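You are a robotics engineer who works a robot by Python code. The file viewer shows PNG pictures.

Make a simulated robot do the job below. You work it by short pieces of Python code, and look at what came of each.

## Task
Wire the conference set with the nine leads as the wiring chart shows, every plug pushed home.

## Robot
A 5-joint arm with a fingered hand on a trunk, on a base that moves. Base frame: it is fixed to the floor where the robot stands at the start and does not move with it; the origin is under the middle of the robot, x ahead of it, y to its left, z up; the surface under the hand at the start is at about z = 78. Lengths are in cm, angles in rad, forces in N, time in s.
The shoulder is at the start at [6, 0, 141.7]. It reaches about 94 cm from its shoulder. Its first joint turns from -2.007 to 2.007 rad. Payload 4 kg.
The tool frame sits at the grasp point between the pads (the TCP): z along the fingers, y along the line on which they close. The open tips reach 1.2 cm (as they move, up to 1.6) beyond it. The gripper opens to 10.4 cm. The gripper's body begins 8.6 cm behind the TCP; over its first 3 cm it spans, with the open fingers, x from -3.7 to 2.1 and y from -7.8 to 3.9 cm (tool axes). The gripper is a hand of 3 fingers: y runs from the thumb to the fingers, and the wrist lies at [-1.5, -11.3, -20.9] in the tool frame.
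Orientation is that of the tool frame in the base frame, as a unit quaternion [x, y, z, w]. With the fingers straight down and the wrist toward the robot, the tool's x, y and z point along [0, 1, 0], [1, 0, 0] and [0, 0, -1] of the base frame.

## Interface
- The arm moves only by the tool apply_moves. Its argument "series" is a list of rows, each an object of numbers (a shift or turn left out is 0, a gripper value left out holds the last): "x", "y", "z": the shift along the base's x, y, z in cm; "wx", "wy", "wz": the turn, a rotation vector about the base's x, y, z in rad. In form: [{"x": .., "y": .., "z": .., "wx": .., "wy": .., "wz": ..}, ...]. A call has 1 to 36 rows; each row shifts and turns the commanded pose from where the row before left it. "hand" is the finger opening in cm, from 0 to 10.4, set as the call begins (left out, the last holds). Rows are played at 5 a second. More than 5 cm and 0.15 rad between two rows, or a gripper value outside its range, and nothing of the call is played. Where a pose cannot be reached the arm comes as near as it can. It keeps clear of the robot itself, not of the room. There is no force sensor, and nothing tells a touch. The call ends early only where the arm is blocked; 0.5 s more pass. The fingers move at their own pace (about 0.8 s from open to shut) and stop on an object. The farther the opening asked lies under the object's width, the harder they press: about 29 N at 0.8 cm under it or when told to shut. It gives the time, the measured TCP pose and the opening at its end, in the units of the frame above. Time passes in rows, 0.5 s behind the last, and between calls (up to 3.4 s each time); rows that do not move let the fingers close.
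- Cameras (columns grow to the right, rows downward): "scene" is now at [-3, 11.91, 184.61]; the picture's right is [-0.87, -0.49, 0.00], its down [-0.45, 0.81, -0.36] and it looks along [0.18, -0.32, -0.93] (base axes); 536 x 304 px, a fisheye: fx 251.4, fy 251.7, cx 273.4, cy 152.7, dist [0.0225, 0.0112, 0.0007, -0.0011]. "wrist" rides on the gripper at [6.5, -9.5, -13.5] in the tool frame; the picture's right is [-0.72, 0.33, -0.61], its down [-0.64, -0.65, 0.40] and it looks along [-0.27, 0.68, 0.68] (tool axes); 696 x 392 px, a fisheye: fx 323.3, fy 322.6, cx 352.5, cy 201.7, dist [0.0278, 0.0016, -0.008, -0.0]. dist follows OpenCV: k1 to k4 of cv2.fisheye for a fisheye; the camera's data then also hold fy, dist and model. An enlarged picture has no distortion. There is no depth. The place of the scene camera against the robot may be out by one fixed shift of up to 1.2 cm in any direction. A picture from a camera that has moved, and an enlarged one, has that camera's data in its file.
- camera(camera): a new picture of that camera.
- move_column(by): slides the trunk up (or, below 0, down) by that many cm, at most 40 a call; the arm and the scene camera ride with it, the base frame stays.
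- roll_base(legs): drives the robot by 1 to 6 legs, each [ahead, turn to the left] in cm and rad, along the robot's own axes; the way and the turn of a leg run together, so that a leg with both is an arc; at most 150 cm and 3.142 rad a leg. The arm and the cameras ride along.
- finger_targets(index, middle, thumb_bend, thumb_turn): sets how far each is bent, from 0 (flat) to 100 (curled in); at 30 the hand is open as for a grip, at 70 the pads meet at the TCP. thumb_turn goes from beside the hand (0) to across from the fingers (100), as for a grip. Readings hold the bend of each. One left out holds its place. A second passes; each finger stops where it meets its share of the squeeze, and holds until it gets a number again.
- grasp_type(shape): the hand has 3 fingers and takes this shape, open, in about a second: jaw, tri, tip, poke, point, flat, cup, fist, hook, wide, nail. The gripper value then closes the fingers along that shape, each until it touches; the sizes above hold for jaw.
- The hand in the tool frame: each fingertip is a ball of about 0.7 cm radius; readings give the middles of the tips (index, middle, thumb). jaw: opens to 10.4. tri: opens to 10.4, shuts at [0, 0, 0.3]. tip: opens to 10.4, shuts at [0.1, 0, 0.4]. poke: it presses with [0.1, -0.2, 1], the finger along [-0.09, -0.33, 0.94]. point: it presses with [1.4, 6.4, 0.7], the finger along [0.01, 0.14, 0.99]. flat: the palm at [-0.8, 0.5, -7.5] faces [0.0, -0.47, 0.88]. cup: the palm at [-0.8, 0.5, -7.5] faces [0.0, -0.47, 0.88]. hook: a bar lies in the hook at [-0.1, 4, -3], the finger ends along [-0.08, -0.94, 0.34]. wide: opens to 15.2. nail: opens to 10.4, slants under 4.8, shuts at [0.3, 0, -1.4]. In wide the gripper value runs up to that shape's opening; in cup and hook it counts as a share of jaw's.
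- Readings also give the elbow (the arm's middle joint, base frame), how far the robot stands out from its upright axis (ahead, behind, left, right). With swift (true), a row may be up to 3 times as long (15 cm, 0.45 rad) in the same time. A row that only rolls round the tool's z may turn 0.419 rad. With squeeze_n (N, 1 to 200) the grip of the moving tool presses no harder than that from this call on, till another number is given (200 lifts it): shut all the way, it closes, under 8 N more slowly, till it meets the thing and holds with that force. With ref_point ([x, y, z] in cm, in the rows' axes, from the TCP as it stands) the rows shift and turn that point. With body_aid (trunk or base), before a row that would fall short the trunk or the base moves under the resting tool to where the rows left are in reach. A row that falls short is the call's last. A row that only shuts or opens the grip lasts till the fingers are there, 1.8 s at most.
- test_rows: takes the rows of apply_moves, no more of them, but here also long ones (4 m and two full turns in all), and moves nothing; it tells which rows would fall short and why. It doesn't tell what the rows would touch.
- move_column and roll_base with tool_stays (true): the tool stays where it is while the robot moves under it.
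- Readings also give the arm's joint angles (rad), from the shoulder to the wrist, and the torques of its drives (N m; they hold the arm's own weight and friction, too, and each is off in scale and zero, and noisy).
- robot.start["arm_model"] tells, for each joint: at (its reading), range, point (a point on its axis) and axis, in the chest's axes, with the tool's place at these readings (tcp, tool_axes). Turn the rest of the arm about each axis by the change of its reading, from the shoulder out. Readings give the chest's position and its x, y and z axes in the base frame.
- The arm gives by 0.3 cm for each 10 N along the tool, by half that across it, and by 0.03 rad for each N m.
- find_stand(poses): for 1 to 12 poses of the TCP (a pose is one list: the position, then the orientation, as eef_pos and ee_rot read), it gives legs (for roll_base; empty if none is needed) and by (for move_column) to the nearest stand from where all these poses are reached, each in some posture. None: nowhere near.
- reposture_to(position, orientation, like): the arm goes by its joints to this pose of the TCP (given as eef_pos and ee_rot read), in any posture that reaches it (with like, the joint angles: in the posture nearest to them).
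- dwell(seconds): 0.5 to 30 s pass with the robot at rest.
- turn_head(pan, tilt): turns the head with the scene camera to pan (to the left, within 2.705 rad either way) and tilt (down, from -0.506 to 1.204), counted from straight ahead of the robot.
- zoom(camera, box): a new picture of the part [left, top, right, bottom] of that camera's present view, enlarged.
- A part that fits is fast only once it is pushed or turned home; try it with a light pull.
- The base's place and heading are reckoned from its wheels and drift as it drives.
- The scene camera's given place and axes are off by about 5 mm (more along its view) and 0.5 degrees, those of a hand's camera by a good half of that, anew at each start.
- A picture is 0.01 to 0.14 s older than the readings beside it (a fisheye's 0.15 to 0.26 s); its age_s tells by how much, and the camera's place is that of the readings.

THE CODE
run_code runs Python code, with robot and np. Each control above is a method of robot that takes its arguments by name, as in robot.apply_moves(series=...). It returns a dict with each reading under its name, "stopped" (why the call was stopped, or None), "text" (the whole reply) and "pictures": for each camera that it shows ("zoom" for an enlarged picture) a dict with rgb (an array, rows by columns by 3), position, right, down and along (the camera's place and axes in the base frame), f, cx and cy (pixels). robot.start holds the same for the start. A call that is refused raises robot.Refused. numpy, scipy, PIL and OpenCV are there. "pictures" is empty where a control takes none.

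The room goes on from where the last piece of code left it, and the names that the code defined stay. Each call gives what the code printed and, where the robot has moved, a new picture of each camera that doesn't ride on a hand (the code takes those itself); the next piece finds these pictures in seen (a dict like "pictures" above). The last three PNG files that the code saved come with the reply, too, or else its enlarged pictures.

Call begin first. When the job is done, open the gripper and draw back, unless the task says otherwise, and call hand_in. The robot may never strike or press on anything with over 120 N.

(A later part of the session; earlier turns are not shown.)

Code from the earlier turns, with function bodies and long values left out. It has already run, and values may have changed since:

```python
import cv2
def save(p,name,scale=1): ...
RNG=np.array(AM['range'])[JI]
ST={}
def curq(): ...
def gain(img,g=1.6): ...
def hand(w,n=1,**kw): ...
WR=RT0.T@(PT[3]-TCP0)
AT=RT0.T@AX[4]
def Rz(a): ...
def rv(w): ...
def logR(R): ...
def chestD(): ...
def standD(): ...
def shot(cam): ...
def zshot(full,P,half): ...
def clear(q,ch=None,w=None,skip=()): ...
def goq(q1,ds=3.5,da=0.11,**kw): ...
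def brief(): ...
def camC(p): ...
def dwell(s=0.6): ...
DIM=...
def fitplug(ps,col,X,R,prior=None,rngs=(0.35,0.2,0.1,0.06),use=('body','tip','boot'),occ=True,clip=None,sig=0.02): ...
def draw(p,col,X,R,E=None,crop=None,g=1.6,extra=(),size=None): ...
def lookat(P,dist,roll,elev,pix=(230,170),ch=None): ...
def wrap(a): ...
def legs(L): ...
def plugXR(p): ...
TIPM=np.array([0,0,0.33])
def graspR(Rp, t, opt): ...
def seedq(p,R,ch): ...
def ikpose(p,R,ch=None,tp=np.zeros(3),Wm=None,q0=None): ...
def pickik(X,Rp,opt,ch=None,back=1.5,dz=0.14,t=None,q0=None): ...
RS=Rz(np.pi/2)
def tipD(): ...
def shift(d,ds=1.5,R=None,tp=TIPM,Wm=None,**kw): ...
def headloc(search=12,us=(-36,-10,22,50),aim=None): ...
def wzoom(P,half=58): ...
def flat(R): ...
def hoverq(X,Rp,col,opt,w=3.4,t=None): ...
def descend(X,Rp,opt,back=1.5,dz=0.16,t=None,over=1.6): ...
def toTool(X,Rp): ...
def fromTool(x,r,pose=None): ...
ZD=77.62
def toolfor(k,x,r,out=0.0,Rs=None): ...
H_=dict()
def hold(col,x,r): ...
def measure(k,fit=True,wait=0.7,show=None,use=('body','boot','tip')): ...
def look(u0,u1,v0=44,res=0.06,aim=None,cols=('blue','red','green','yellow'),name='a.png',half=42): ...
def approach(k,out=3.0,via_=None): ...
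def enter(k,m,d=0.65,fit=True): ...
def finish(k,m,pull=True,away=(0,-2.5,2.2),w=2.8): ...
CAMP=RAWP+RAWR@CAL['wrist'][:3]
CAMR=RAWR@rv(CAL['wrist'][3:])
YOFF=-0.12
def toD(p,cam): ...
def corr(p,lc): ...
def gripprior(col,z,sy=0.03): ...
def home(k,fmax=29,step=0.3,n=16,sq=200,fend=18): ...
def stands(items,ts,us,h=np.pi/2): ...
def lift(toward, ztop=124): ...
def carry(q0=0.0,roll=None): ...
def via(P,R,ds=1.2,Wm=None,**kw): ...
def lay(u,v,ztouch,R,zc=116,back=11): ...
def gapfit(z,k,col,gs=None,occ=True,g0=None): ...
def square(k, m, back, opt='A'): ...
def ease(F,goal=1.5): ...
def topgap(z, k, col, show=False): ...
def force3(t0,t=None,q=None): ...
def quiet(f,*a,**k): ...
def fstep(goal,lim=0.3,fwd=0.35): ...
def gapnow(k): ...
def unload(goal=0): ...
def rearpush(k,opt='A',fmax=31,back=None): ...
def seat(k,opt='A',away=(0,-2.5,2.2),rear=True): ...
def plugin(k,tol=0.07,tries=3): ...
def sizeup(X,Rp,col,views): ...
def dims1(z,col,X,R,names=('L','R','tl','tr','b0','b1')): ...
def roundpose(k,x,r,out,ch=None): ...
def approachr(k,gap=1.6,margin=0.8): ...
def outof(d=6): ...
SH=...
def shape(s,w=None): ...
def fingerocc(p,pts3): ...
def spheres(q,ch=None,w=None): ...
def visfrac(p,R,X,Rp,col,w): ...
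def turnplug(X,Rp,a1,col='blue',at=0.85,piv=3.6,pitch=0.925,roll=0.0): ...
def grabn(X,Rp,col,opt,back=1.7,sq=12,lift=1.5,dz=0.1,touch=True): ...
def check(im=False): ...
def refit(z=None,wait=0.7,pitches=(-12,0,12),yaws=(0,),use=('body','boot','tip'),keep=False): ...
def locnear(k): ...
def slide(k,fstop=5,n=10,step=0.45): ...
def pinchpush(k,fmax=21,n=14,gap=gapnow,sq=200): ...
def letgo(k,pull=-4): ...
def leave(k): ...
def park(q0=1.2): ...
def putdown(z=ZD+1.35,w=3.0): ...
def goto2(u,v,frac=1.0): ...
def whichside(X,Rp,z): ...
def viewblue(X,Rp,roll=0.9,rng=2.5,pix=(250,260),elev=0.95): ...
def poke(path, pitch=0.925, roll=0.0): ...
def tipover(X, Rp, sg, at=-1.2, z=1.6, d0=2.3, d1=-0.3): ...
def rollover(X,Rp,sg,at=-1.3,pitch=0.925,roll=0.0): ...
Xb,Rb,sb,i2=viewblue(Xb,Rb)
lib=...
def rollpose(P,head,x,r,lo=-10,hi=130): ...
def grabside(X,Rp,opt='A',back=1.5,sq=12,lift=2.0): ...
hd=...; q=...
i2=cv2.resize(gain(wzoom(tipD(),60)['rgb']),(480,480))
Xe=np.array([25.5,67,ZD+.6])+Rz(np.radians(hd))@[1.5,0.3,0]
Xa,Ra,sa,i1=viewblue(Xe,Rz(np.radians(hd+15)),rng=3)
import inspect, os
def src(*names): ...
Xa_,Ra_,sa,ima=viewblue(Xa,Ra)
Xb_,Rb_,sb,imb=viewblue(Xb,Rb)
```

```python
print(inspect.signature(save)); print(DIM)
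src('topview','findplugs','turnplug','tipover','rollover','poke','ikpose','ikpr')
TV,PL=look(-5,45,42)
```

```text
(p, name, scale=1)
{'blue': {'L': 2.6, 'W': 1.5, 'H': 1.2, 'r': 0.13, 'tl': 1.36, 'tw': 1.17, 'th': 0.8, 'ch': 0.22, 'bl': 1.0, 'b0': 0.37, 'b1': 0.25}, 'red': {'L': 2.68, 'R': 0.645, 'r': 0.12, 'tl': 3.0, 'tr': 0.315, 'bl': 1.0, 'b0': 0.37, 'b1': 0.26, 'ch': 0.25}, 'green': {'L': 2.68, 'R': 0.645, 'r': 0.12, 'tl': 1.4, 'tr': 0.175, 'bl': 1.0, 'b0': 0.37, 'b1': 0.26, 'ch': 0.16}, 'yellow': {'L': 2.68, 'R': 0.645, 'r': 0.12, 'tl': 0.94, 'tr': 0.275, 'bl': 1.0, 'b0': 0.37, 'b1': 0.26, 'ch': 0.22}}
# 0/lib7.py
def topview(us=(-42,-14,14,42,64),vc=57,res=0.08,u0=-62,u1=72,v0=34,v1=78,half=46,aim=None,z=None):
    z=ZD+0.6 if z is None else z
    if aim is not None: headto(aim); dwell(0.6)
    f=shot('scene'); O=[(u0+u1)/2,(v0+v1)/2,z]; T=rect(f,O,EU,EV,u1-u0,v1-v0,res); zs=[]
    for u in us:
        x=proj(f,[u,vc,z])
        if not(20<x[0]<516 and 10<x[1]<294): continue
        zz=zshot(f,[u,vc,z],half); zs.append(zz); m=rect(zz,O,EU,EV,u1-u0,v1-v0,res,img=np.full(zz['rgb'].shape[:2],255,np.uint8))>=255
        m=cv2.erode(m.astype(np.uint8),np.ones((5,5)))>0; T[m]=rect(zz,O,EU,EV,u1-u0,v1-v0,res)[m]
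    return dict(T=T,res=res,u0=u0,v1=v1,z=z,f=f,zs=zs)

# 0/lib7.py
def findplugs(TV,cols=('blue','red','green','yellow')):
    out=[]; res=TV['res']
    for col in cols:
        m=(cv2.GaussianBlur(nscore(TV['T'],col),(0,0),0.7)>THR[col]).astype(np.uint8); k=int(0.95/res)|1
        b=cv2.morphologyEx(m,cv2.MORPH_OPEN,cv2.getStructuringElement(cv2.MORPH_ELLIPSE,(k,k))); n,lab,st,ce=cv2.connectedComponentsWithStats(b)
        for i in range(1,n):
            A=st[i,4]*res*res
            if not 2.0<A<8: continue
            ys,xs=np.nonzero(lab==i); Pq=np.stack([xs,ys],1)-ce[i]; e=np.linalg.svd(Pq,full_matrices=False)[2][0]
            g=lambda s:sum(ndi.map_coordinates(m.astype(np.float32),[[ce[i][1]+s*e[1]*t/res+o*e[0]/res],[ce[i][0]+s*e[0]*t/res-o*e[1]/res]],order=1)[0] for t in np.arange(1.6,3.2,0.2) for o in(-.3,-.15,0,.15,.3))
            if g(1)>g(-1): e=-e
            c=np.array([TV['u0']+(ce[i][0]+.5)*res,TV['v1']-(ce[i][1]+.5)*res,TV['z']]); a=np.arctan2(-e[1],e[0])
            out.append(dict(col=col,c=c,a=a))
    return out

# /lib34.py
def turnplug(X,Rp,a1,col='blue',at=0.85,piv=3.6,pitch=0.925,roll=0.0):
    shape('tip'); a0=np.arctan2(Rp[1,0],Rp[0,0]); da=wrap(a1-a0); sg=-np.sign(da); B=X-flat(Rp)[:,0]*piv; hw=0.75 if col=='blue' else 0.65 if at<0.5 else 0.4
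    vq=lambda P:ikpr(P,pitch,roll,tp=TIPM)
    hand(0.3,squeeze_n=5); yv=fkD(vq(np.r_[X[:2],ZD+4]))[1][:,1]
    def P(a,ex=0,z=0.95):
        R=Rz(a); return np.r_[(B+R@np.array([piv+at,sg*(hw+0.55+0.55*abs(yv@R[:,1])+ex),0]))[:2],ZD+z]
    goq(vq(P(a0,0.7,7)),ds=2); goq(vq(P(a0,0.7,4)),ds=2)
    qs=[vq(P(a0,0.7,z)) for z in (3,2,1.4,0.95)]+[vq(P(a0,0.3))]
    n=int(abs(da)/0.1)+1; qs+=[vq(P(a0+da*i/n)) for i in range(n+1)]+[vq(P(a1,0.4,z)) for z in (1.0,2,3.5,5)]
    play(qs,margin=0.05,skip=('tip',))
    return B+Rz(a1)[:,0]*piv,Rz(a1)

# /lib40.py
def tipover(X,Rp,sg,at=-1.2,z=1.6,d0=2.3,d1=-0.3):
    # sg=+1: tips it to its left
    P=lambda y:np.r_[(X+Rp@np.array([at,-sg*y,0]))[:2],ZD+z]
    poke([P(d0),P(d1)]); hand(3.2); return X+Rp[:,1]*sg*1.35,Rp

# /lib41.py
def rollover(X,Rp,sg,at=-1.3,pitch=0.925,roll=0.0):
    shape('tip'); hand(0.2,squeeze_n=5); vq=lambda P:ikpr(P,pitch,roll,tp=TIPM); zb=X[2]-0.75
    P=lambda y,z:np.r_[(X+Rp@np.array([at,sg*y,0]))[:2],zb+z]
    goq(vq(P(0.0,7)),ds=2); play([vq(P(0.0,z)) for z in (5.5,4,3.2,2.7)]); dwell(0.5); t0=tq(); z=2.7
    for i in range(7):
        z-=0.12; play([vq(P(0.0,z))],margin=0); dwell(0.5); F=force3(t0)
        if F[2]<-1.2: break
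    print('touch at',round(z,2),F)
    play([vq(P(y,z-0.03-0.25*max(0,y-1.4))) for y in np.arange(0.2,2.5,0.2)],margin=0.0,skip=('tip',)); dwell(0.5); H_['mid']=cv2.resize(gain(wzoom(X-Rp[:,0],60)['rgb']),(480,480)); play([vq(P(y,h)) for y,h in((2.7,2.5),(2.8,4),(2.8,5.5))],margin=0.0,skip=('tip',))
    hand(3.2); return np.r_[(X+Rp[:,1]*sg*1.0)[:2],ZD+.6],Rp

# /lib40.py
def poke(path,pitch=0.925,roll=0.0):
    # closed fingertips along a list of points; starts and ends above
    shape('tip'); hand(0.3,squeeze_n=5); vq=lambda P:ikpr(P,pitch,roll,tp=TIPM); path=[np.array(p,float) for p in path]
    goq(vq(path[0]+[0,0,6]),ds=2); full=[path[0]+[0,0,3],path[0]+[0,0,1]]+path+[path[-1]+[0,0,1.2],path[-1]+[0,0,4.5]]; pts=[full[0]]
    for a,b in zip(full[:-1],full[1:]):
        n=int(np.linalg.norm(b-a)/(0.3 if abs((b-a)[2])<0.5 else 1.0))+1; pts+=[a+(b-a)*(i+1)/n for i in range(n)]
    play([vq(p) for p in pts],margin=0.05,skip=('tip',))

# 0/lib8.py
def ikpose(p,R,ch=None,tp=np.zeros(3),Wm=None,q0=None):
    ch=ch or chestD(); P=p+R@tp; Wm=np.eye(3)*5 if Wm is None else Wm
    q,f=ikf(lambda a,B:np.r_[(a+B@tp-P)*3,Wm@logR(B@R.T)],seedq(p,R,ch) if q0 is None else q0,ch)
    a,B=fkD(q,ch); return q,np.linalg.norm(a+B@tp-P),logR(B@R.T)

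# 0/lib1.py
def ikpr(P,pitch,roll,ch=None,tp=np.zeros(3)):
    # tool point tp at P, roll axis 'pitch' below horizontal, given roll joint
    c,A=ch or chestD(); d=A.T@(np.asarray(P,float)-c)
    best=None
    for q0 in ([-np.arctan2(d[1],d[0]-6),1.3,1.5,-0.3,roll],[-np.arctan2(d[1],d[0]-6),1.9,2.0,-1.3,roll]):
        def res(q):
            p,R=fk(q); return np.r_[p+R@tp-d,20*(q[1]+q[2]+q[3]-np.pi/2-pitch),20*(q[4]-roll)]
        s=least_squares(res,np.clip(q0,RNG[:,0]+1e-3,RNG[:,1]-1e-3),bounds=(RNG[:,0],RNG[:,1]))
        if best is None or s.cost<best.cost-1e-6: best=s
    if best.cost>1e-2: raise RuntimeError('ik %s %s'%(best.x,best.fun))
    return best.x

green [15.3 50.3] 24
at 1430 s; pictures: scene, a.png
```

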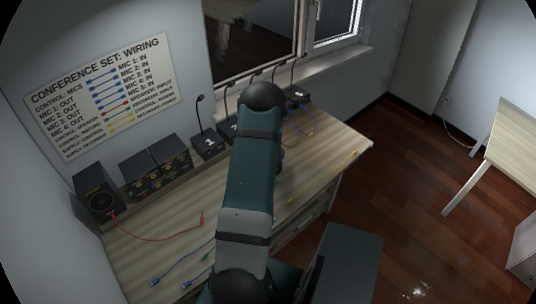

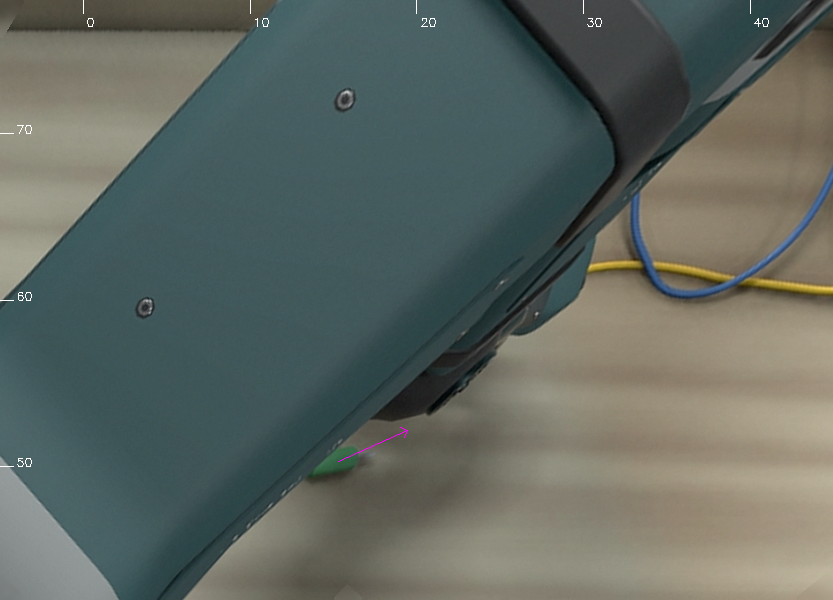

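```python
park(1.95); headloc(); TV,PL=look(-55,65,34,res=0.07); brief()
```

```text
headloc (23.0, 3.5, 0.0, 0.0, 0.0) 72 72 0.06 moved [-0.006  0.075  0.001] stand [-23.017  10.991   2.03 ]
blue [37.1 68.7] 38
blue [24.8 68.2] 59
blue [15.7 67.7] -7
blue [35.6 61.7] -79
blue [51.8 61.6] -69
blue [54.8 61.3] -29
blue [37.5 59.1] -136
blue [53.8 58.2] 166
blue [53.7 56.2] 32
blue [58.5 55.7] -153
blue [23.5 54.4] 144
blue [64.  53.7] -59
blue [63.4 51.4] 23
blue [60.7 49.7] -45
blue [23.9 50.7] -19
blue [20.  49.8] -163
blue [57.4 47.9] -175
blue [-8.6 48.1] 15
blue [48.4 48.3] 137
blue [38.5 46.9] 20
blue [-46.5  45.3] -179
blue [38.7 40.3] -33
blue [ 6.2 37.7] -105
blue [-37.2  37.7] 179
red [-19.2  55.6] 55
green [-26.5  42.7] -165
yellow [ 8.7 61.6] -91
t 1439.4 tcp [ 27.21  23.99 100.61] q [ 1.957  0.414  2.292 -0.456  0.897] w 3.31 stand [-23.017  10.991   2.03 ] z 117.43
at 1439 s; pictures: scene, a.png
```

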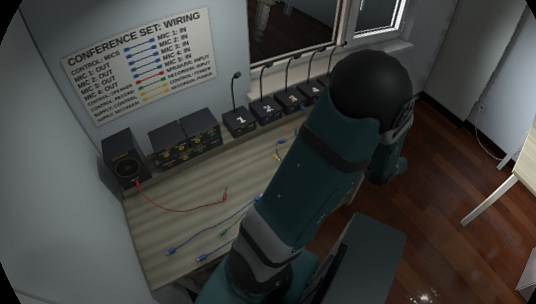

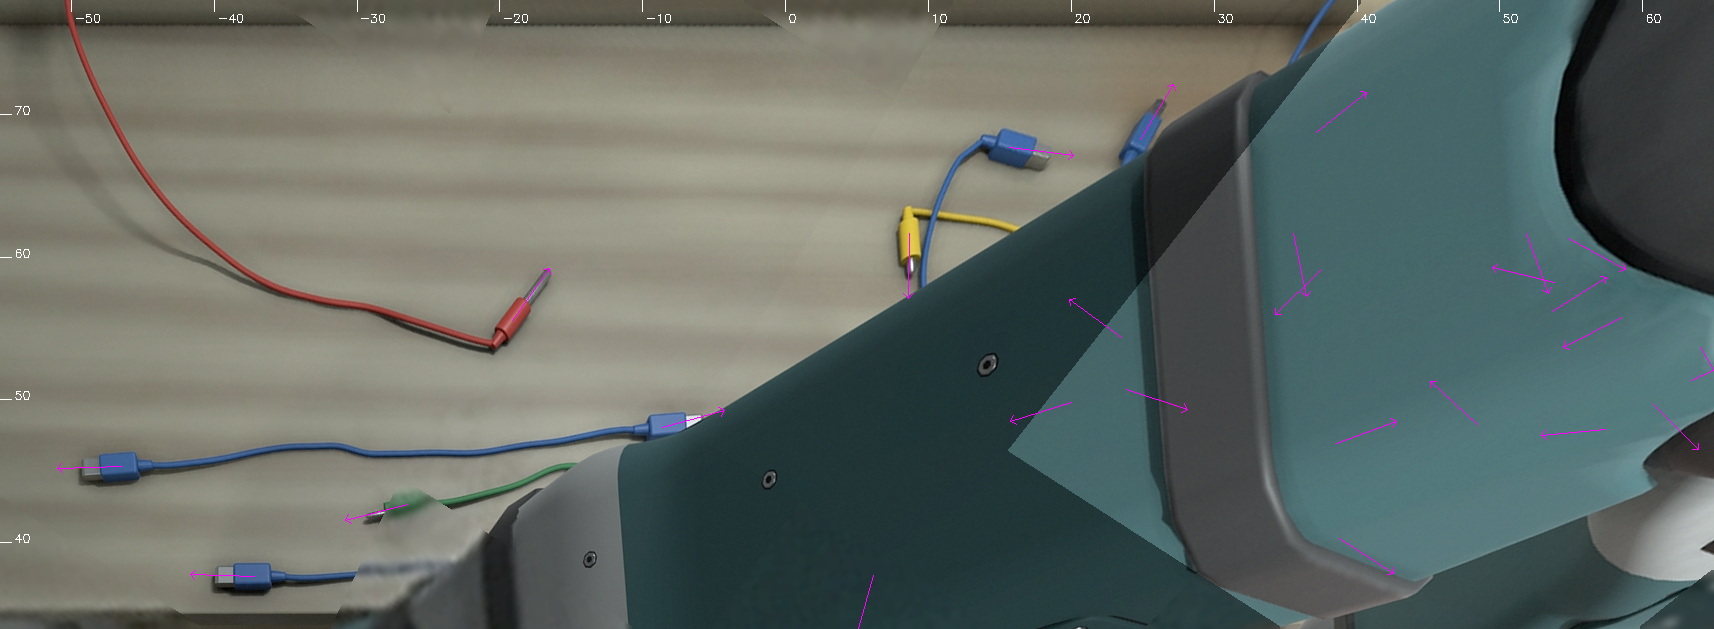

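```python
print(AT,WR,TIPM,RNG,RS)
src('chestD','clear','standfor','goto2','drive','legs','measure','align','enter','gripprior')
def chestat(u,v,h,z=117.4):
    c,A=chestD(); s=standD(); Rr=Rz(h-s[2]); return np.array([u,v,z])+Rr@np.r_[c[:2]-s[:2],0],Rr@A
def inhandgeom(opt,t,back=1.5):
    R=graspR(np.eye(3),np.radians(t),opt); r=R.T; return TIPM+r[:,0]*back,r
for nm,opt,ph in (('C','A',90),('D','B',-90)):
    for t in (40,48,56):
        x,r=inhandgeom(opt,t); r=r@rv([-np.radians(ph),0,0]); best=[]
        for k in ('M2O',):
            p,R=toolfor(k,x,r)
            for u in range(-50,110,2):
                ch=chestat(u,10,np.pi/2)
                for ro in (2.9,-2.9):
                    q0=seedq(p,R,ch); q0[4]=ro
                    q,e,w=ikpose(p,R,ch,x,np.diag([6,1,6]),q0); w=np.degrees(RS.T@w); best.append((np.abs(w[1:]).sum()*3+abs(w[0])+e*20,u,q.round(2),w.round(1),round(e,2)))
        best.sort(key=lambda b:b[0]); print(nm,t,best[0][1:])
```

```text
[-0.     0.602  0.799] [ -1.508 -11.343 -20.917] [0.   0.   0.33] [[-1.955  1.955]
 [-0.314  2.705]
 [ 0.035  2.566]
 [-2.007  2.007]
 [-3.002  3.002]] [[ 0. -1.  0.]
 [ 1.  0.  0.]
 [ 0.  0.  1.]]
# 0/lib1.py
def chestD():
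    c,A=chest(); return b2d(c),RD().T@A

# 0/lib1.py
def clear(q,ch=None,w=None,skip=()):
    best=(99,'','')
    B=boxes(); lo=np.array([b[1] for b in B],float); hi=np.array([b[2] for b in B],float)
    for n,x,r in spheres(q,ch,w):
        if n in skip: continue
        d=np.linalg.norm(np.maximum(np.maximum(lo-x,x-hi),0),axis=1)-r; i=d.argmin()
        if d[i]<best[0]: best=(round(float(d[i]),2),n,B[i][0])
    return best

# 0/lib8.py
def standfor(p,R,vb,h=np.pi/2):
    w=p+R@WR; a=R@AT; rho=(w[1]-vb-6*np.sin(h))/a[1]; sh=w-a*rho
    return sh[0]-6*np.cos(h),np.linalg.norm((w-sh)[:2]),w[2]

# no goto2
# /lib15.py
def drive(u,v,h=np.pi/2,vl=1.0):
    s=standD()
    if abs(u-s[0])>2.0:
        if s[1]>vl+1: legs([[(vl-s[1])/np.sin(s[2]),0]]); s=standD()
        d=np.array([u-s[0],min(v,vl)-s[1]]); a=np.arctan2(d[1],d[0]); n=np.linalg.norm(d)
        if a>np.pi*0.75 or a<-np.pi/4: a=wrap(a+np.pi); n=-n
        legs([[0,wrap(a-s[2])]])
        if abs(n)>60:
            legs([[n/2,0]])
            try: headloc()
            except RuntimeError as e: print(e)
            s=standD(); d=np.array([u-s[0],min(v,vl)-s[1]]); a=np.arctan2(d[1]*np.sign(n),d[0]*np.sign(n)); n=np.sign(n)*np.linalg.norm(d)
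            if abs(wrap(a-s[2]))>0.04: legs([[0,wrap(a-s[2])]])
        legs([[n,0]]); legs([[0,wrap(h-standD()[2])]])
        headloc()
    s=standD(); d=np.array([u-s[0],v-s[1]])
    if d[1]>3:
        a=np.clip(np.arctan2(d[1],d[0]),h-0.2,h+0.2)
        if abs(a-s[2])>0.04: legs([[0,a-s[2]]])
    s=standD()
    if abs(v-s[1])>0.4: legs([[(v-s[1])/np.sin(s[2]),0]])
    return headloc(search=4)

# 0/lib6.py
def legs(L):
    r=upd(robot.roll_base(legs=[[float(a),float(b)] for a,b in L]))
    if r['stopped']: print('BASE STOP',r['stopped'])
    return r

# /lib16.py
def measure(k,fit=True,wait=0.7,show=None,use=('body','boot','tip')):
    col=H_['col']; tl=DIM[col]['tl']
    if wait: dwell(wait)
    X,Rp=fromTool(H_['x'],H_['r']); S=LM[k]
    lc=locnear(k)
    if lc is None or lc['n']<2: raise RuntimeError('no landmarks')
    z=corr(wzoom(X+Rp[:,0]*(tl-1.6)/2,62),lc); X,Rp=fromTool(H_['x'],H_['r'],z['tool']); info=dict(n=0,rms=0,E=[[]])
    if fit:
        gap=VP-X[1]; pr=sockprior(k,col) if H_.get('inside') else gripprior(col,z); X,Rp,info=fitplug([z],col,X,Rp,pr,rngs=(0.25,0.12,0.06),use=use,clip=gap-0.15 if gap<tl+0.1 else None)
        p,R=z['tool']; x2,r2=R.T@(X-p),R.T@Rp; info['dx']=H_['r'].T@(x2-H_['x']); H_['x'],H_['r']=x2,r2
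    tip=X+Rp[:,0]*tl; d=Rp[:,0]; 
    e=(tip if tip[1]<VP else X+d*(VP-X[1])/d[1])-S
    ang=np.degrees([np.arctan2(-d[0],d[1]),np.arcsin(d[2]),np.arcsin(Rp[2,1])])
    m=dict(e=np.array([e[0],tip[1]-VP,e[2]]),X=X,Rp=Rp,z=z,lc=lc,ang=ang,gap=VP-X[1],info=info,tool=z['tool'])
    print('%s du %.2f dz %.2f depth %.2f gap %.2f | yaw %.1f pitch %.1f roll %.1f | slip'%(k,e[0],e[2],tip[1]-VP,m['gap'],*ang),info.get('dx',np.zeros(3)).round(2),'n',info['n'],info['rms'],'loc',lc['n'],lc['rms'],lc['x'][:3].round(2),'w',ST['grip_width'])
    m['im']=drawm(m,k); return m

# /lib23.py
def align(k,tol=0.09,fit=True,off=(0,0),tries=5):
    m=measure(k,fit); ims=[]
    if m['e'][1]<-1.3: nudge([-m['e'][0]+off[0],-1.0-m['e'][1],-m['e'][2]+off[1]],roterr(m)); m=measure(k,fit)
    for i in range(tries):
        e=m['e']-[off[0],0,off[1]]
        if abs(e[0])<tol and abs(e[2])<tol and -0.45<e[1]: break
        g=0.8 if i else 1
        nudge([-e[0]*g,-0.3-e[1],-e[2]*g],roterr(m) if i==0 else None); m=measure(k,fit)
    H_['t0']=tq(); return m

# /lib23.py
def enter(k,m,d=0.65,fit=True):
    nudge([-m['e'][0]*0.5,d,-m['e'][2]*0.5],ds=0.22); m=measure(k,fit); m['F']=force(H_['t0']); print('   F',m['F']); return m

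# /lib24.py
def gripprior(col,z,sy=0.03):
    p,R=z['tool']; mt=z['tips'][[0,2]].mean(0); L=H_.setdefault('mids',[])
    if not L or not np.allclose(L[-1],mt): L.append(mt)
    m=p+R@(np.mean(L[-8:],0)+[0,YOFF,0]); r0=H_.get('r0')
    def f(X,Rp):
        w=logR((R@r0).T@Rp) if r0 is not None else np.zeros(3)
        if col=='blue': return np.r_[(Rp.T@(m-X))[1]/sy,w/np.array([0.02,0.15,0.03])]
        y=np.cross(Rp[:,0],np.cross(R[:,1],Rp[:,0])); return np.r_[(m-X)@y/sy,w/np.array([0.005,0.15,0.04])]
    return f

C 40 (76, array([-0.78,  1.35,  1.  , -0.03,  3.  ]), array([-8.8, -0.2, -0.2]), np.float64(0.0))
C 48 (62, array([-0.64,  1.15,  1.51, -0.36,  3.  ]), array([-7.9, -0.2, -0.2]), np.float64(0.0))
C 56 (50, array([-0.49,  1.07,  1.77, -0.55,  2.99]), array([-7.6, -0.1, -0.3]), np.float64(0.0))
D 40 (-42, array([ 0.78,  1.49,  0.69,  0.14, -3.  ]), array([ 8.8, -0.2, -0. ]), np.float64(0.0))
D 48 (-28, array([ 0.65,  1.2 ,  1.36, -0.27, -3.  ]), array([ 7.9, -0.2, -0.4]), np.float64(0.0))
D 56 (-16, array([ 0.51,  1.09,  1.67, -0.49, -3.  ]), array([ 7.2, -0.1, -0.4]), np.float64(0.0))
at 1439 s; pictures: none, as the robot has not moved
```

```python
lib='''
def pax(r=None):
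    r=H_.get('r0',H_['r']) if r is None else r
    return 2 if (H_.get('col')=='blue' and abs(r[1,2])>abs(r[1,1])) else 1
def gripprior(col,z,sy=0.03):
    p,R=z['tool']; mt=z['tips'][[0,2]].mean(0); L=H_.setdefault('mids',[])
    if not L or not np.allclose(L[-1],mt): L.append(mt)
    m=p+R@(np.mean(L[-8:],0)+[0,YOFF,0]); r0=H_.get('r0'); ia=pax(r0) if r0 is not None else 1
    def f(X,Rp):
        w=logR((R@r0).T@Rp) if r0 is not None else np.zeros(3)
        if col=='blue': return np.r_[(Rp.T@(m-X))[ia]/sy,w/np.array([0.02,0.15,0.03] if ia==1 else [0.03,0.03,0.15])]
        y=np.cross(Rp[:,0],np.cross(R[:,1],Rp[:,0])); return np.r_[(m-X)@y/sy,w/np.array([0.005,0.15,0.04])]
    return f
def refit(z=None,wait=0.7,pitches=(-12,0,12),yaws=(0,),use=('body','boot','tip'),keep=False):
    col=H_['col']; x,r=H_['x'].copy(),H_['r']; ia=pax(); ib=3-ia; E3=np.eye(3)
    if z is None:
        if wait: dwell(wait)
        X,Rp=fromTool(x,r); z=wzoom(X+Rp[:,0]*(DIM[col]['tl']-2.8)/2,62)
    mid=z['tips'][[0,2]].mean(0)+[0,YOFF,0]; o=r.T@(mid-x); back=-o[0]; best=None; r00=H_['r0']; p,R=z['tool']
    for pa in pitches:
        for ya in yaws:
            for dz in (0.15,-0.15):
                r1=r@rv(np.radians(pa)*E3[ia]+np.radians(ya)*E3[ib]); x1=mid+r1[:,0]*back-r1[:,ib]*(o[ib]+dz); H_['r0']=r@rv(np.radians(ya)*E3[ib]) if ya else r00
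                X,Rp,info=fitplug([z],col,p+R@x1,R@r1,gripprior(col,z),rngs=(0.35,0.2,0.1,0.06),use=use)
                if best is None or info.get('inl',0)>best[2].get('inl',0): best=(X,Rp,info,H_['r0'])
    X,Rp,info,H_['r0']=best; x2,r2=R.T@(X-p),R.T@Rp; T=(z['tips'][[0,2]]+[0,YOFF,0]-x2)@r2
    print('inhand t %.0f skew %.1f twist %.1f'%(np.degrees(np.arctan2(r2[2,0],abs(r2[0,0]))),np.degrees(np.arcsin(r2[1,0])),np.degrees(np.arcsin(r2[1,ib]))),'dx',(r.T@(x2-x)).round(2),'tips',T[0].round(2),T[1].round(2),'w',ST['grip_width'],info['n'],info.get('inl'),info['rms'])
    H_['x'],H_['r']=x2,r2; return draw(z,col,X,Rp,info['E'][0],crop=4.0,size=480)
RX=rv([np.pi/2,0,0])
def sideprior(X,R): return np.array([(X[2]-ZD-0.75)/0.1,R[2,0]/0.02,R[2,2]/0.02])
def fitside(X,Rp,z,heads=(-10,0,10),offs=(0,)):
    best=None
    for h in heads:
        for a in offs:
            for b in offs:
                Rf=flat(Rp)@Rz(np.radians(h)); X0=np.r_[(X+flat(Rp)@np.array([-1.3+a,b,0])+Rf[:,0]*1.3)[:2],ZD+.75]
                o=fitplug([z],'blue',X0,Rf@RX,sideprior,rngs=(0.45,0.25,0.12,0.06),use=('body','boot'))
                if best is None or o[2].get('inl',0)>best[2].get('inl',0): best=o
    X,R,info=best; print('side fit',X.round(2),'heading',round(np.degrees(np.arctan2(R[1,0],R[0,0])),1),info['n'],info.get('inl'),info['rms'])
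    return X,flat(R),draw(z,'blue',X,R,info['E'][0],crop=4.5,size=480)
def viewside(X,Rp,roll=0.9,pix=(250,260),elev=0.95,offs=(-0.6,0,0.6)):
    for d in (26,28,30,33):
        q=lookat(X-Rp[:,0],d,roll,elev,pix=pix)
        if clear(q)[0]>3: break
    goq(q,ds=2.5); dwell(0.7); return fitside(X,Rp,wzoom(X-Rp[:,0]*1.2,60),offs=offs)
def beta(P):
    c,A=chestD(); s=c+A@np.array([6,0,0.]); return np.arctan2(P[1]-s[1],P[0]-s[0])
def wanthead(P,t,opt):
    hs=np.radians(np.arange(-180,180,1.0)); o=[]
    for h in hs:
        Rf=Rz(h); R=graspR(Rf,np.radians(t),opt); w=np.array(P)-1.6*Rf[:,0]-R@TIPM+R@WR; a=R@AT; o.append(abs(wrap(np.arctan2(a[1],a[0])-beta(w))))
    return hs[np.argmin(o)]
'''
open('/workdir/runs/start0/lib43.py','w').write(lib); exec(lib)
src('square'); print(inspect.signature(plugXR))
Xb=np.array([17.0,67.3,ZD+.75]); Rb=Rz(np.radians(-7))
q=curq(); q[0]=1.3; goq(q)
Xb,Rb,im=viewside(Xb,Rb); save(im,'a.png')
print([round(np.degrees(wanthead(Xb,t,'B')),1) for t in (40,45,48,50)])
```

```text
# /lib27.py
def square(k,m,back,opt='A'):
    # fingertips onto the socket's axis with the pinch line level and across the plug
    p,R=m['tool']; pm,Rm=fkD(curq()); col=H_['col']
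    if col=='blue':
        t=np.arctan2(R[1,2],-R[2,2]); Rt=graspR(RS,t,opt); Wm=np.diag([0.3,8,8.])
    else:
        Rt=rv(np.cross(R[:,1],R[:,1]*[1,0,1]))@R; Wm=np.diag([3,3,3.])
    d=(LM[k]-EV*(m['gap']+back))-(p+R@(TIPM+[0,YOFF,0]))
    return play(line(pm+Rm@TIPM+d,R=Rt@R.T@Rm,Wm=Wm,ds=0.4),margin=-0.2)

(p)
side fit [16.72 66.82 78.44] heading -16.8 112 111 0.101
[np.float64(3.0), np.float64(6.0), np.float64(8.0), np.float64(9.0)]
at 1445 s; pictures: scene, a.png
```

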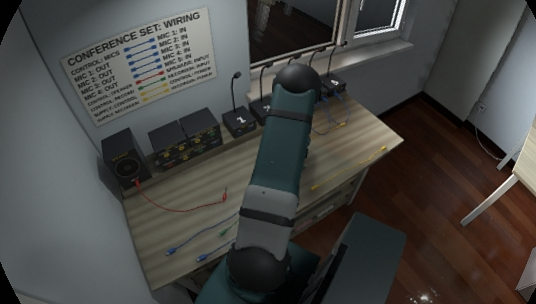

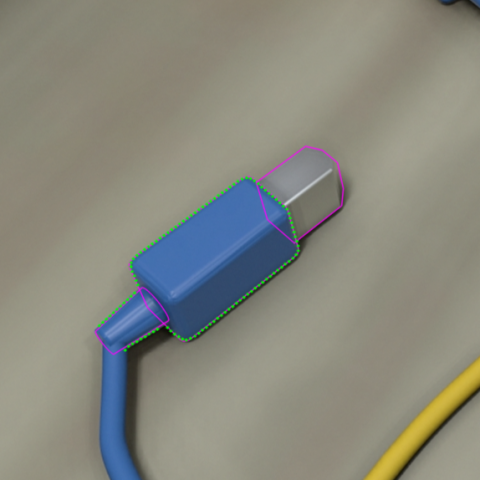

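```python
X1,R1=turnplug(Xb,Rb,np.radians(10.5)); hand(3.0)
Xb,Rb,im=viewside(X1,R1,offs=(-0.4,0.4)); save(im,'a.png')
for t in (None,):
    q,e,tt,w=pickik(Xb,Rb,'B',back=1.9); print(q.round(2),round(e,2),round(tt,1),w.round(1),clear(q,w=3.0,skip=('tip','f')))
```

```text
side fit [16.44 67.8  78.4 ] heading -1.4 108 103 0.11
[ 1.1   1.13  1.59 -0.4  -0.81] 0.0 32.1 [ 0. -0.  0.] (3.99, 'mid', 'desk')
at 1457 s; pictures: scene, a.png
```

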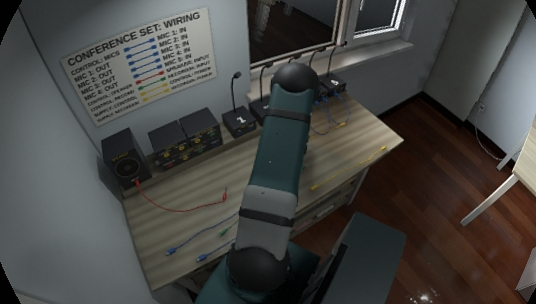

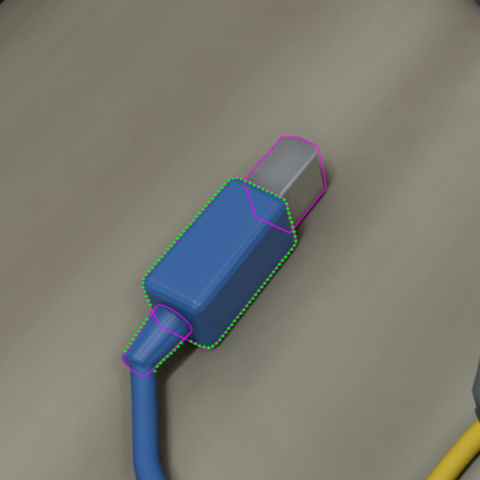

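```python
X1,R1=turnplug(Xb,Rb,np.radians(20)); hand(3.0)
Xb,Rb,im=viewside(Xb+Rb[:,1]*0.6,Rb@Rz(np.radians(10)),offs=(-0.4,0.4)); save(im,'a.png')
q,e,tt,w=pickik(Xb,Rb,'B',back=1.9); print(q.round(2),round(e,2),round(tt,1),w.round(1),clear(q,w=3.0,skip=('tip','f')))
```

```text
side fit [16.33 68.8  78.42] heading 10.7 106 104 0.123
[ 1.07  1.2   1.66 -0.76 -1.12] 0.0 51.1 [-0. -0. -0.] (2.58, 'cam', 'desk')
at 1469 s; pictures: scene, a.png
```

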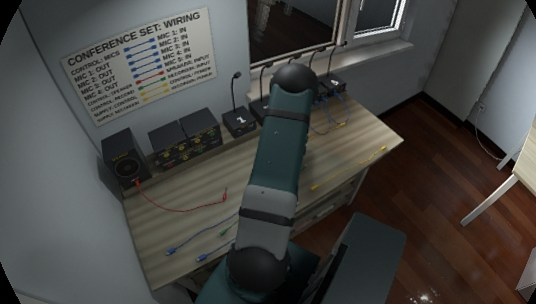

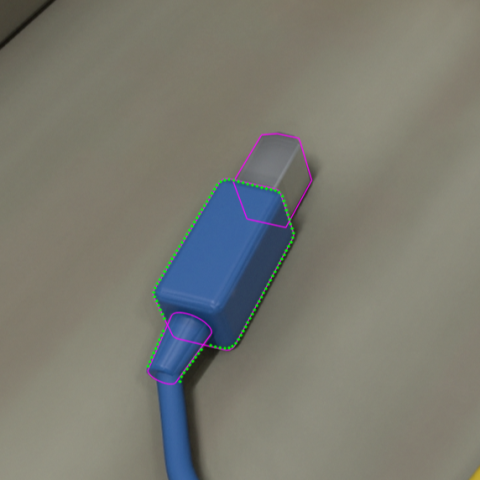

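```python
lib='''
def overside(X,Rp,opt,back=1.9,dz=0.08,w=2.9):
    H_.clear(); Rf=flat(Rp); shape('tip',w); qg,qv,qh=hoverq(X,Rf,'blue',opt,w); goq(qh); goq(qv,ds=2); dwell(0.7)
    X,Rf,im=fitside(X,Rf,wzoom(X-Rf[:,0]*1.2,66),heads=(0,)); ims=[im]; descend(X,Rf,opt,back,dz)
    for i in range(3):
        z=wzoom(X-Rf[:,0]*1.0,66); X,Rf,im=fitside(X,Rf,z,heads=(0,)); p,R=z['tool']; e=(p+R@TIPM-X)@Rf-np.array([-back,0,dz]); print('  centring',e.round(2))
        if abs(e[2])<0.12 and abs(e[1])<0.25 and abs(e[0])<0.2: break
        if i<2: shift(-Rf@e,ds=0.5,margin=0.0,skip=('tip',)); dwell(0.6)
    r=R.T@Rf@RX
    if r[1,2]>0: r=r@rv([np.pi,0,0])
    hold('blue',R.T@(X-p),r); return X,Rf,ims+[im]
def closelift(sq=13,lift=2.0):
    hand(1.8); hand(0,squeeze_n=5); hand(0,squeeze_n=sq); shift([0,0,lift],ds=0.6,margin=0,skip=('tip',)); return refit(pitches=(-6,6))
'''
open('/workdir/runs/start0/lib44.py','w').write(lib); exec(lib)
Xb,Rb,ims=overside(Xb,Rb,'B'); save(np.hstack(ims),'a.png'); save(gain(shot('wrist')['rgb']),'b.png'); print(H_['r'].round(2))
```

```text
grasp t 51.6 err 0.0 hover [0.  0.  2.4] 0.94 clear (1.13, 'f', 'desk')
side fit [16.4  68.75 78.53] heading 10.0 83 82 0.076
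t 49.7 tips in plug axes [-1.77  1.98  0.09] [-1.76 -2.49  0.14]
side fit [16.46 68.69 78.47] heading 10.1 59 59 0.072
  centring [ 0.16 -0.03  0.19]
side fit [16.5  68.81 78.52] heading 9.8 53 53 0.066
  centring [-0.05 -0.11 -0.04]
[[-0.65 -0.76  0.  ]
 [-0.    0.   -1.  ]
 [ 0.76 -0.65 -0.  ]]
at 1479 s; pictures: scene, a.png, b.png
```

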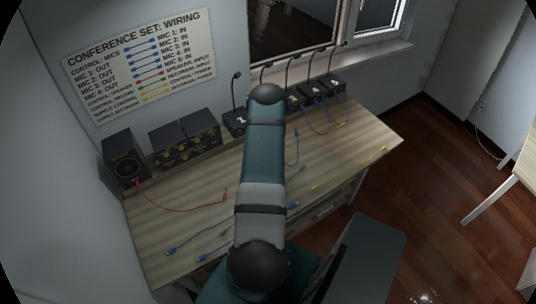

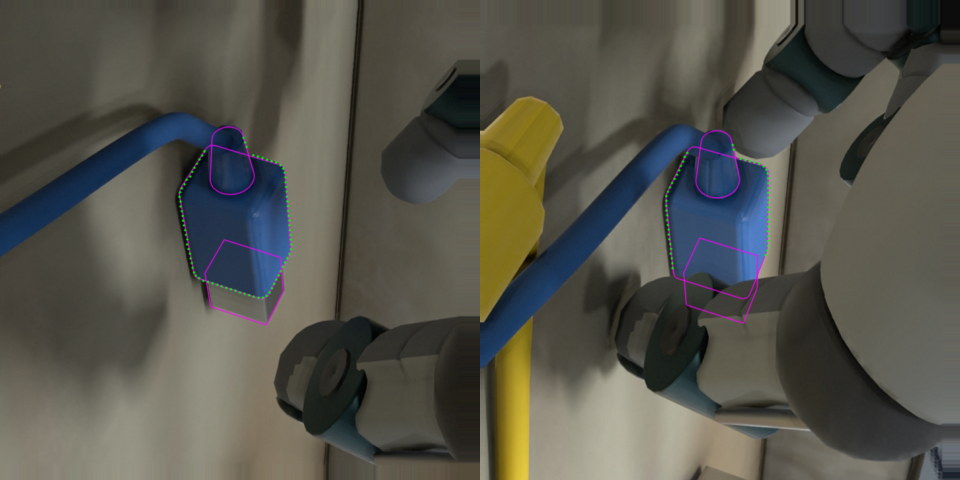

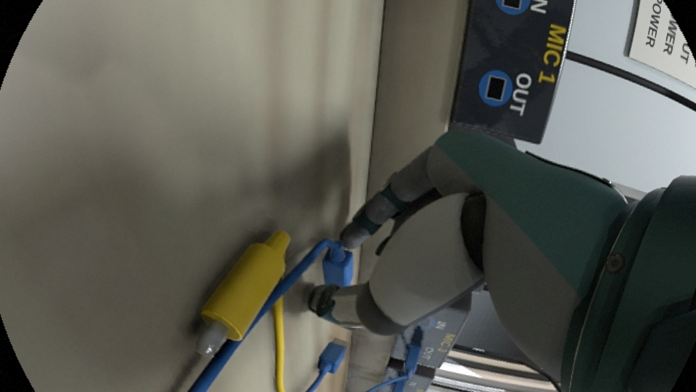

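```python
im=closelift(); save(im,'a.png')
x,r=H_['x'],H_['r']; p,R=toolfor('M2O',x,r,3.0); q0=seedq(p,R,chestD()); q0[4]=-2.9
q,e,w=ikpose(p,R,None,x,np.diag([6,2,6]),q0); print(q.round(2),e,np.degrees(RS.T@w).round(1),clear(q)); brief()
```

```text
inhand t 51 skew -0.1 twist 0.9 dx [-0.13 -0.05  0.27] tips [-1.84 -0.06 -1.09] [-1.83  0.03  1.09] w 0.66 22 22 0.055
[ 1.11  1.12  1.58 -0.41 -3.  ] 0.003887906670769979 [ 6.4 -0.7 -4. ] (4.03, 'tip', 'mics')
t 1484.1 tcp [13.98 68.14 80.58] q [ 1.075  1.134  1.7   -0.723 -1.096] w 0.66 stand [-23.008  10.994   2.03 ] z 117.43
at 1484 s; pictures: scene, a.png
```

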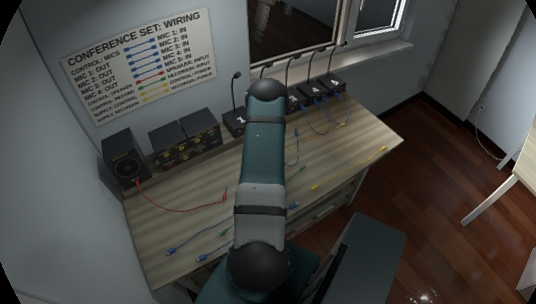

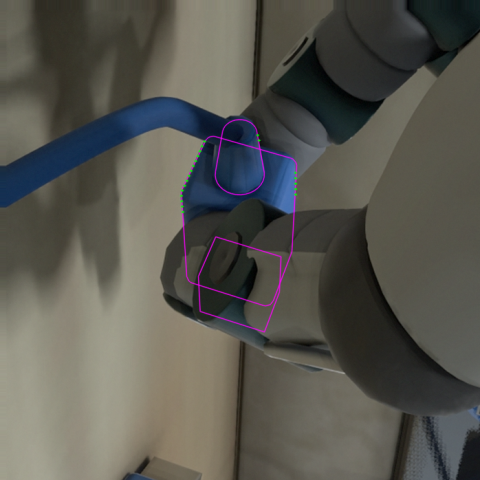

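```python
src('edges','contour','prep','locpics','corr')
shift([0,-1,5],ds=1.0)
x,r=H_['x'],H_['r']; p,R=toolfor('M2O',x,r,6.0); q0=seedq(p,R,chestD()); q0[4]=-2.9
q,e,w=ikpose(p,R,None,x,np.diag([6,2,6]),q0); goq(q,ds=1.2,da=0.07); dwell(0.8)
im=refit(pitches=(-6,0,6)); X,Rp=fromTool(H_['x'],H_['r']); z=wzoom(X-Rp[:,0]*2,45)
save(np.hstack([im,cv2.resize(gain(z['rgb']),(480,480))]),'a.png'); save(gain(shot('wrist')['rgb']),'b.png'); save(gain(zshot(shot('scene'),X,40)['rgb']),'c.png')
```

```text
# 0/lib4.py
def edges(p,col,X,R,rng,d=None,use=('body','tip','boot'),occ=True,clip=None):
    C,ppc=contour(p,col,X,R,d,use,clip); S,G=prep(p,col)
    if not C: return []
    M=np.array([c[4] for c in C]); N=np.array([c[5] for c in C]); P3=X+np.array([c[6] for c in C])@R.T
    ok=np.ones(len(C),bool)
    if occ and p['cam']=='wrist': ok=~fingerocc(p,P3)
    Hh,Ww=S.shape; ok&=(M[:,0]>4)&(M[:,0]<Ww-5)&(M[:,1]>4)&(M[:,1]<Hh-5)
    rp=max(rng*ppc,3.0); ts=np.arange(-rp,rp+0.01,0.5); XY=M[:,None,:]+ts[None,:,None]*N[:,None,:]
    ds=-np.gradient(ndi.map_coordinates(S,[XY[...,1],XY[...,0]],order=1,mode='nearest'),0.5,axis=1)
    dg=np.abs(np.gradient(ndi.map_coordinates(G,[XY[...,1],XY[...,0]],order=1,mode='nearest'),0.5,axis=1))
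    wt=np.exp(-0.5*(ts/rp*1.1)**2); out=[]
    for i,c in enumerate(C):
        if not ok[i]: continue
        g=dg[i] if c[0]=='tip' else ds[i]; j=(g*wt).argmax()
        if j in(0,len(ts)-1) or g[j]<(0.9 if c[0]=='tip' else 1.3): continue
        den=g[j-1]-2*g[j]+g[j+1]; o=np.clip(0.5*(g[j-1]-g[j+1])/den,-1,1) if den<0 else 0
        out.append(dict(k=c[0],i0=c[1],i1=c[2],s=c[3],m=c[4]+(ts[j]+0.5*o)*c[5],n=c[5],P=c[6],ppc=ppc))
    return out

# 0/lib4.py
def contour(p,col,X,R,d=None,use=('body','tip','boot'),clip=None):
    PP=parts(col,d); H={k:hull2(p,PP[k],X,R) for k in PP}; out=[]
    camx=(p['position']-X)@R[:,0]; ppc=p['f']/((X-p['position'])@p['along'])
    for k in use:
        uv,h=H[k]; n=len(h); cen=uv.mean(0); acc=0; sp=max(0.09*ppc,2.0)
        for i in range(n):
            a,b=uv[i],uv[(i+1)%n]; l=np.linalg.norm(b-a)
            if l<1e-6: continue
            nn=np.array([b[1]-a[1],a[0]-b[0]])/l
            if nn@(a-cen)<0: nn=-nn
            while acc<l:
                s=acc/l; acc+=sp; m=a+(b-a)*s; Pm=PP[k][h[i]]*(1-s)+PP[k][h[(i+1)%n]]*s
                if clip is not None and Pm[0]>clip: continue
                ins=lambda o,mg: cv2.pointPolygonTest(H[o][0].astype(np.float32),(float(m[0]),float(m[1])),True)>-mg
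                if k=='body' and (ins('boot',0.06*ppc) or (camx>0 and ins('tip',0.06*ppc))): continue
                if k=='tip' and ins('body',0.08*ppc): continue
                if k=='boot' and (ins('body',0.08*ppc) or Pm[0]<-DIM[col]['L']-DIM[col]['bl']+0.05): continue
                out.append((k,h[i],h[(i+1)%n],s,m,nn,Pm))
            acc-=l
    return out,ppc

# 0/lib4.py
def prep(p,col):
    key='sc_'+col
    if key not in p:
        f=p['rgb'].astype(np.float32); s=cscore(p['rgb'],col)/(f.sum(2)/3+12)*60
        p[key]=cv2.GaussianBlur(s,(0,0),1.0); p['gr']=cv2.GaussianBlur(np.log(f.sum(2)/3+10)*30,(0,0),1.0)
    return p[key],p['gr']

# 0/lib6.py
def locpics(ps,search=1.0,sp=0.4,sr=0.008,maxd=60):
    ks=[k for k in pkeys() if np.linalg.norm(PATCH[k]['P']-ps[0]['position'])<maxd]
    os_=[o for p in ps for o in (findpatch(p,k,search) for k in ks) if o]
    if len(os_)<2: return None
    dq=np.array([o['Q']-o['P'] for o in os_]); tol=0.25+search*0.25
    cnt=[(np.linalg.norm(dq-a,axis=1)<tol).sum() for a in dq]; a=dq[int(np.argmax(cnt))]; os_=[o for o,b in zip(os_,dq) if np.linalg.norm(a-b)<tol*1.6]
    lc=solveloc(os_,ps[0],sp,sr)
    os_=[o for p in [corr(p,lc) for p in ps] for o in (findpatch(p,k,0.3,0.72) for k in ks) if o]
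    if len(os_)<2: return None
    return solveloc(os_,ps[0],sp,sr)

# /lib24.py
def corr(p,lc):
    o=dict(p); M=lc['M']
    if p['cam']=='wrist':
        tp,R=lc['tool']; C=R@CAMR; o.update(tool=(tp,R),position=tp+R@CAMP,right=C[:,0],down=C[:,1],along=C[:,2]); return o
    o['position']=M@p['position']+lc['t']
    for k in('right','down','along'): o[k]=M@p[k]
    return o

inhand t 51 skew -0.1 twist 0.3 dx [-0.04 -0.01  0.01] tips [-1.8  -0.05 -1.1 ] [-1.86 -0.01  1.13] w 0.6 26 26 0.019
at 1493 s; pictures: scene, a.png, b.png, c.png
```

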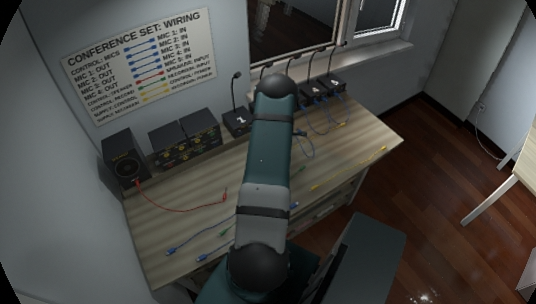

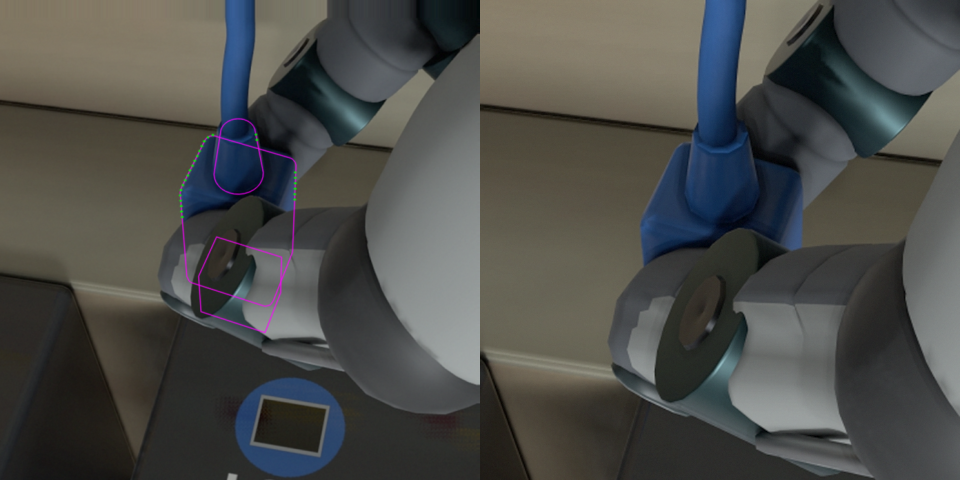

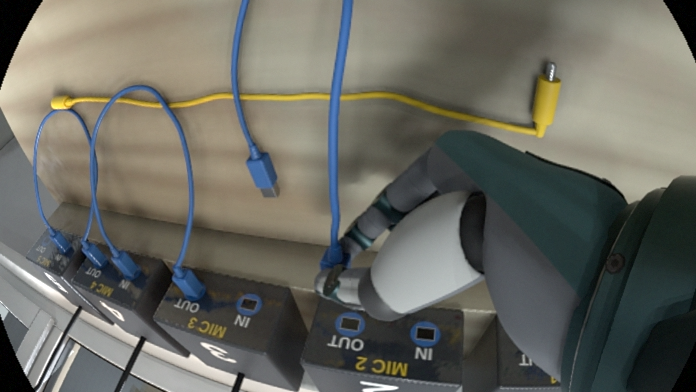

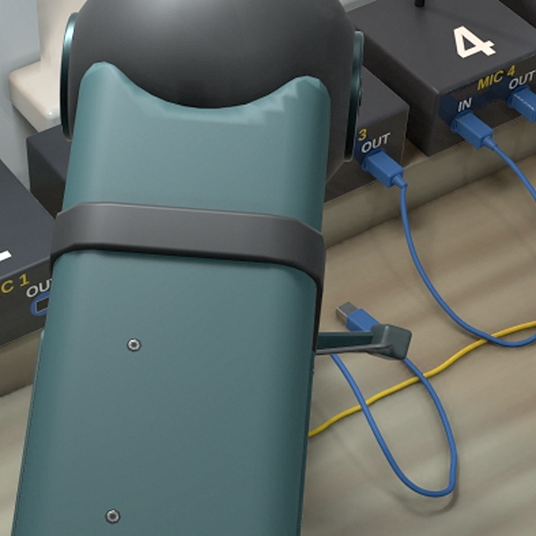

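```python
lib='''
def fingerocc(p,pts3):
    tp,tR=p['tool']; T=p['tips']; c=p['position']; C=camC(p); e=(pts3-c)@C; e=e[:,:2]/e[:,2:]; S=SH['nail' if T[2][2]<-0.7 else 'tip']
    a=CAMR.T@(np.array([S['t'][0],T[2][1],S['t'][1]])-CAMP); poly=((S['P']+S['W'][:,None]*(a[:2]/a[2]-S['c']))*1000).astype(np.float32)
    out=np.array([cv2.pointPolygonTest(poly,(float(x*1000),float(y*1000)),True)>-4.5 for x,y in e])
    d=pts3-c; Ln=np.linalg.norm(d,axis=1); d=d/Ln[:,None]
    if 'r' in H_ and H_['r'][0,0]<0 and ST['grip_width']<1.5: return out
    for s in np.linspace(0,1,6):
        x=tp+tR@(T[0]+S['ix']*s)-c; r=0.78; t=d@x; dist=np.sqrt(np.maximum(x@x-t*t,0)); out|=(dist<r)&(t-np.sqrt(np.maximum(r*r-dist*dist,0))<Ln+0.1)
    return out
'''
open('/workdir/runs/start0/lib45.py','w').write(lib); exec(lib)
k='M2O'; legs([[-3.5,0]]); headloc(search=2); approach(k,3.2); im=refit(pitches=(-4,0,4)); H_['r0']=H_['r'].copy()
m=measure(k); save(np.hstack([im,m['im']]),'a.png'); save(gain(shot('wrist')['rgb']),'b.png'); brief()
```

```text
headloc (19.6, 0, 0.0, 0.2, 0.0) 60 60 0.06 moved [-0.033 -0.046 -0.001] stand [-21.364   7.889   2.029]
inhand t 51 skew -0.2 twist 1.1 dx [0.   0.03 0.01] tips [-1.8  -0.06 -1.11] [-1.83  0.02  1.17] w 0.57 34 29 0.095
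M2O du 0.23 dz 0.10 depth -1.55 gap 2.91 | yaw -0.6 pitch 4.0 roll 3.4 | slip [-0.01  0.    0.  ] n 34 0.104 loc 5 0.03 [ 0.35  0.32 -0.15] w 0.57
t 1499.5 tcp [18.92 71.05 84.94] q [ 1.07   1.168  1.531 -0.475 -3.004] w 0.57 stand [-21.367   7.898   2.029] z 117.35
at 1499 s; pictures: scene, a.png, b.png
```

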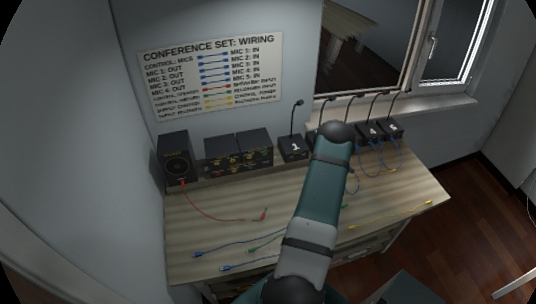

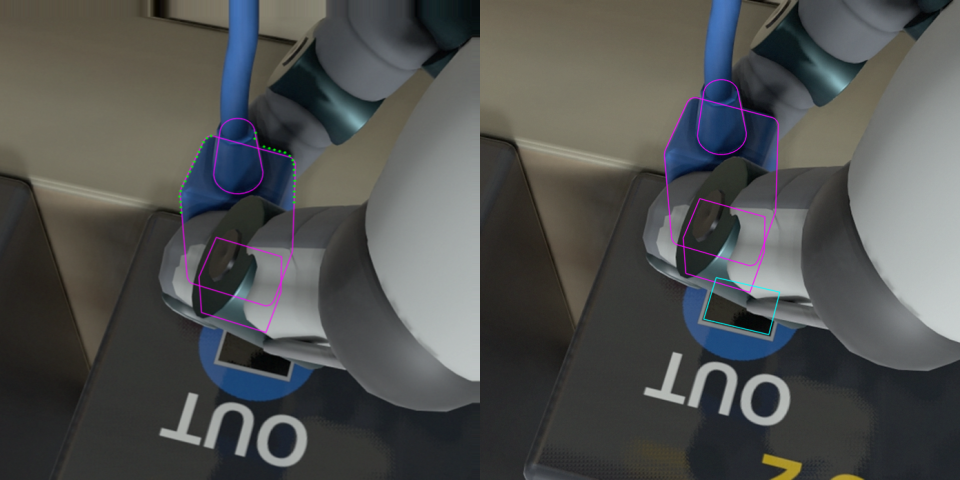

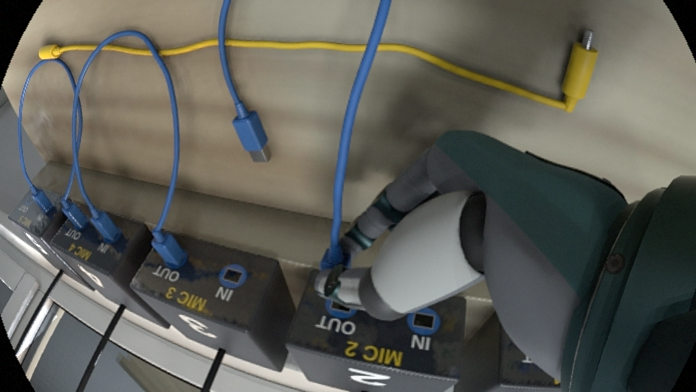

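```python
m=plugin(k,tries=2); print(m.get('fail'),force3(H_['t0']),m['ang'].round(1)); save(np.hstack([m['im0'],m['im']]),'a.png')
```

```text
M2O aligned (array([-0.07, -0.29, -0.05]), array([-0.9,  3.3,  4.3])) entered [ 0.02  0.35 -0.03] F 1.7 fit 37 0.1 loc 5
None [ 0.8  2.9 -0.9] [0.6 3.3 2.3]
at 1509 s; pictures: scene, a.png
```

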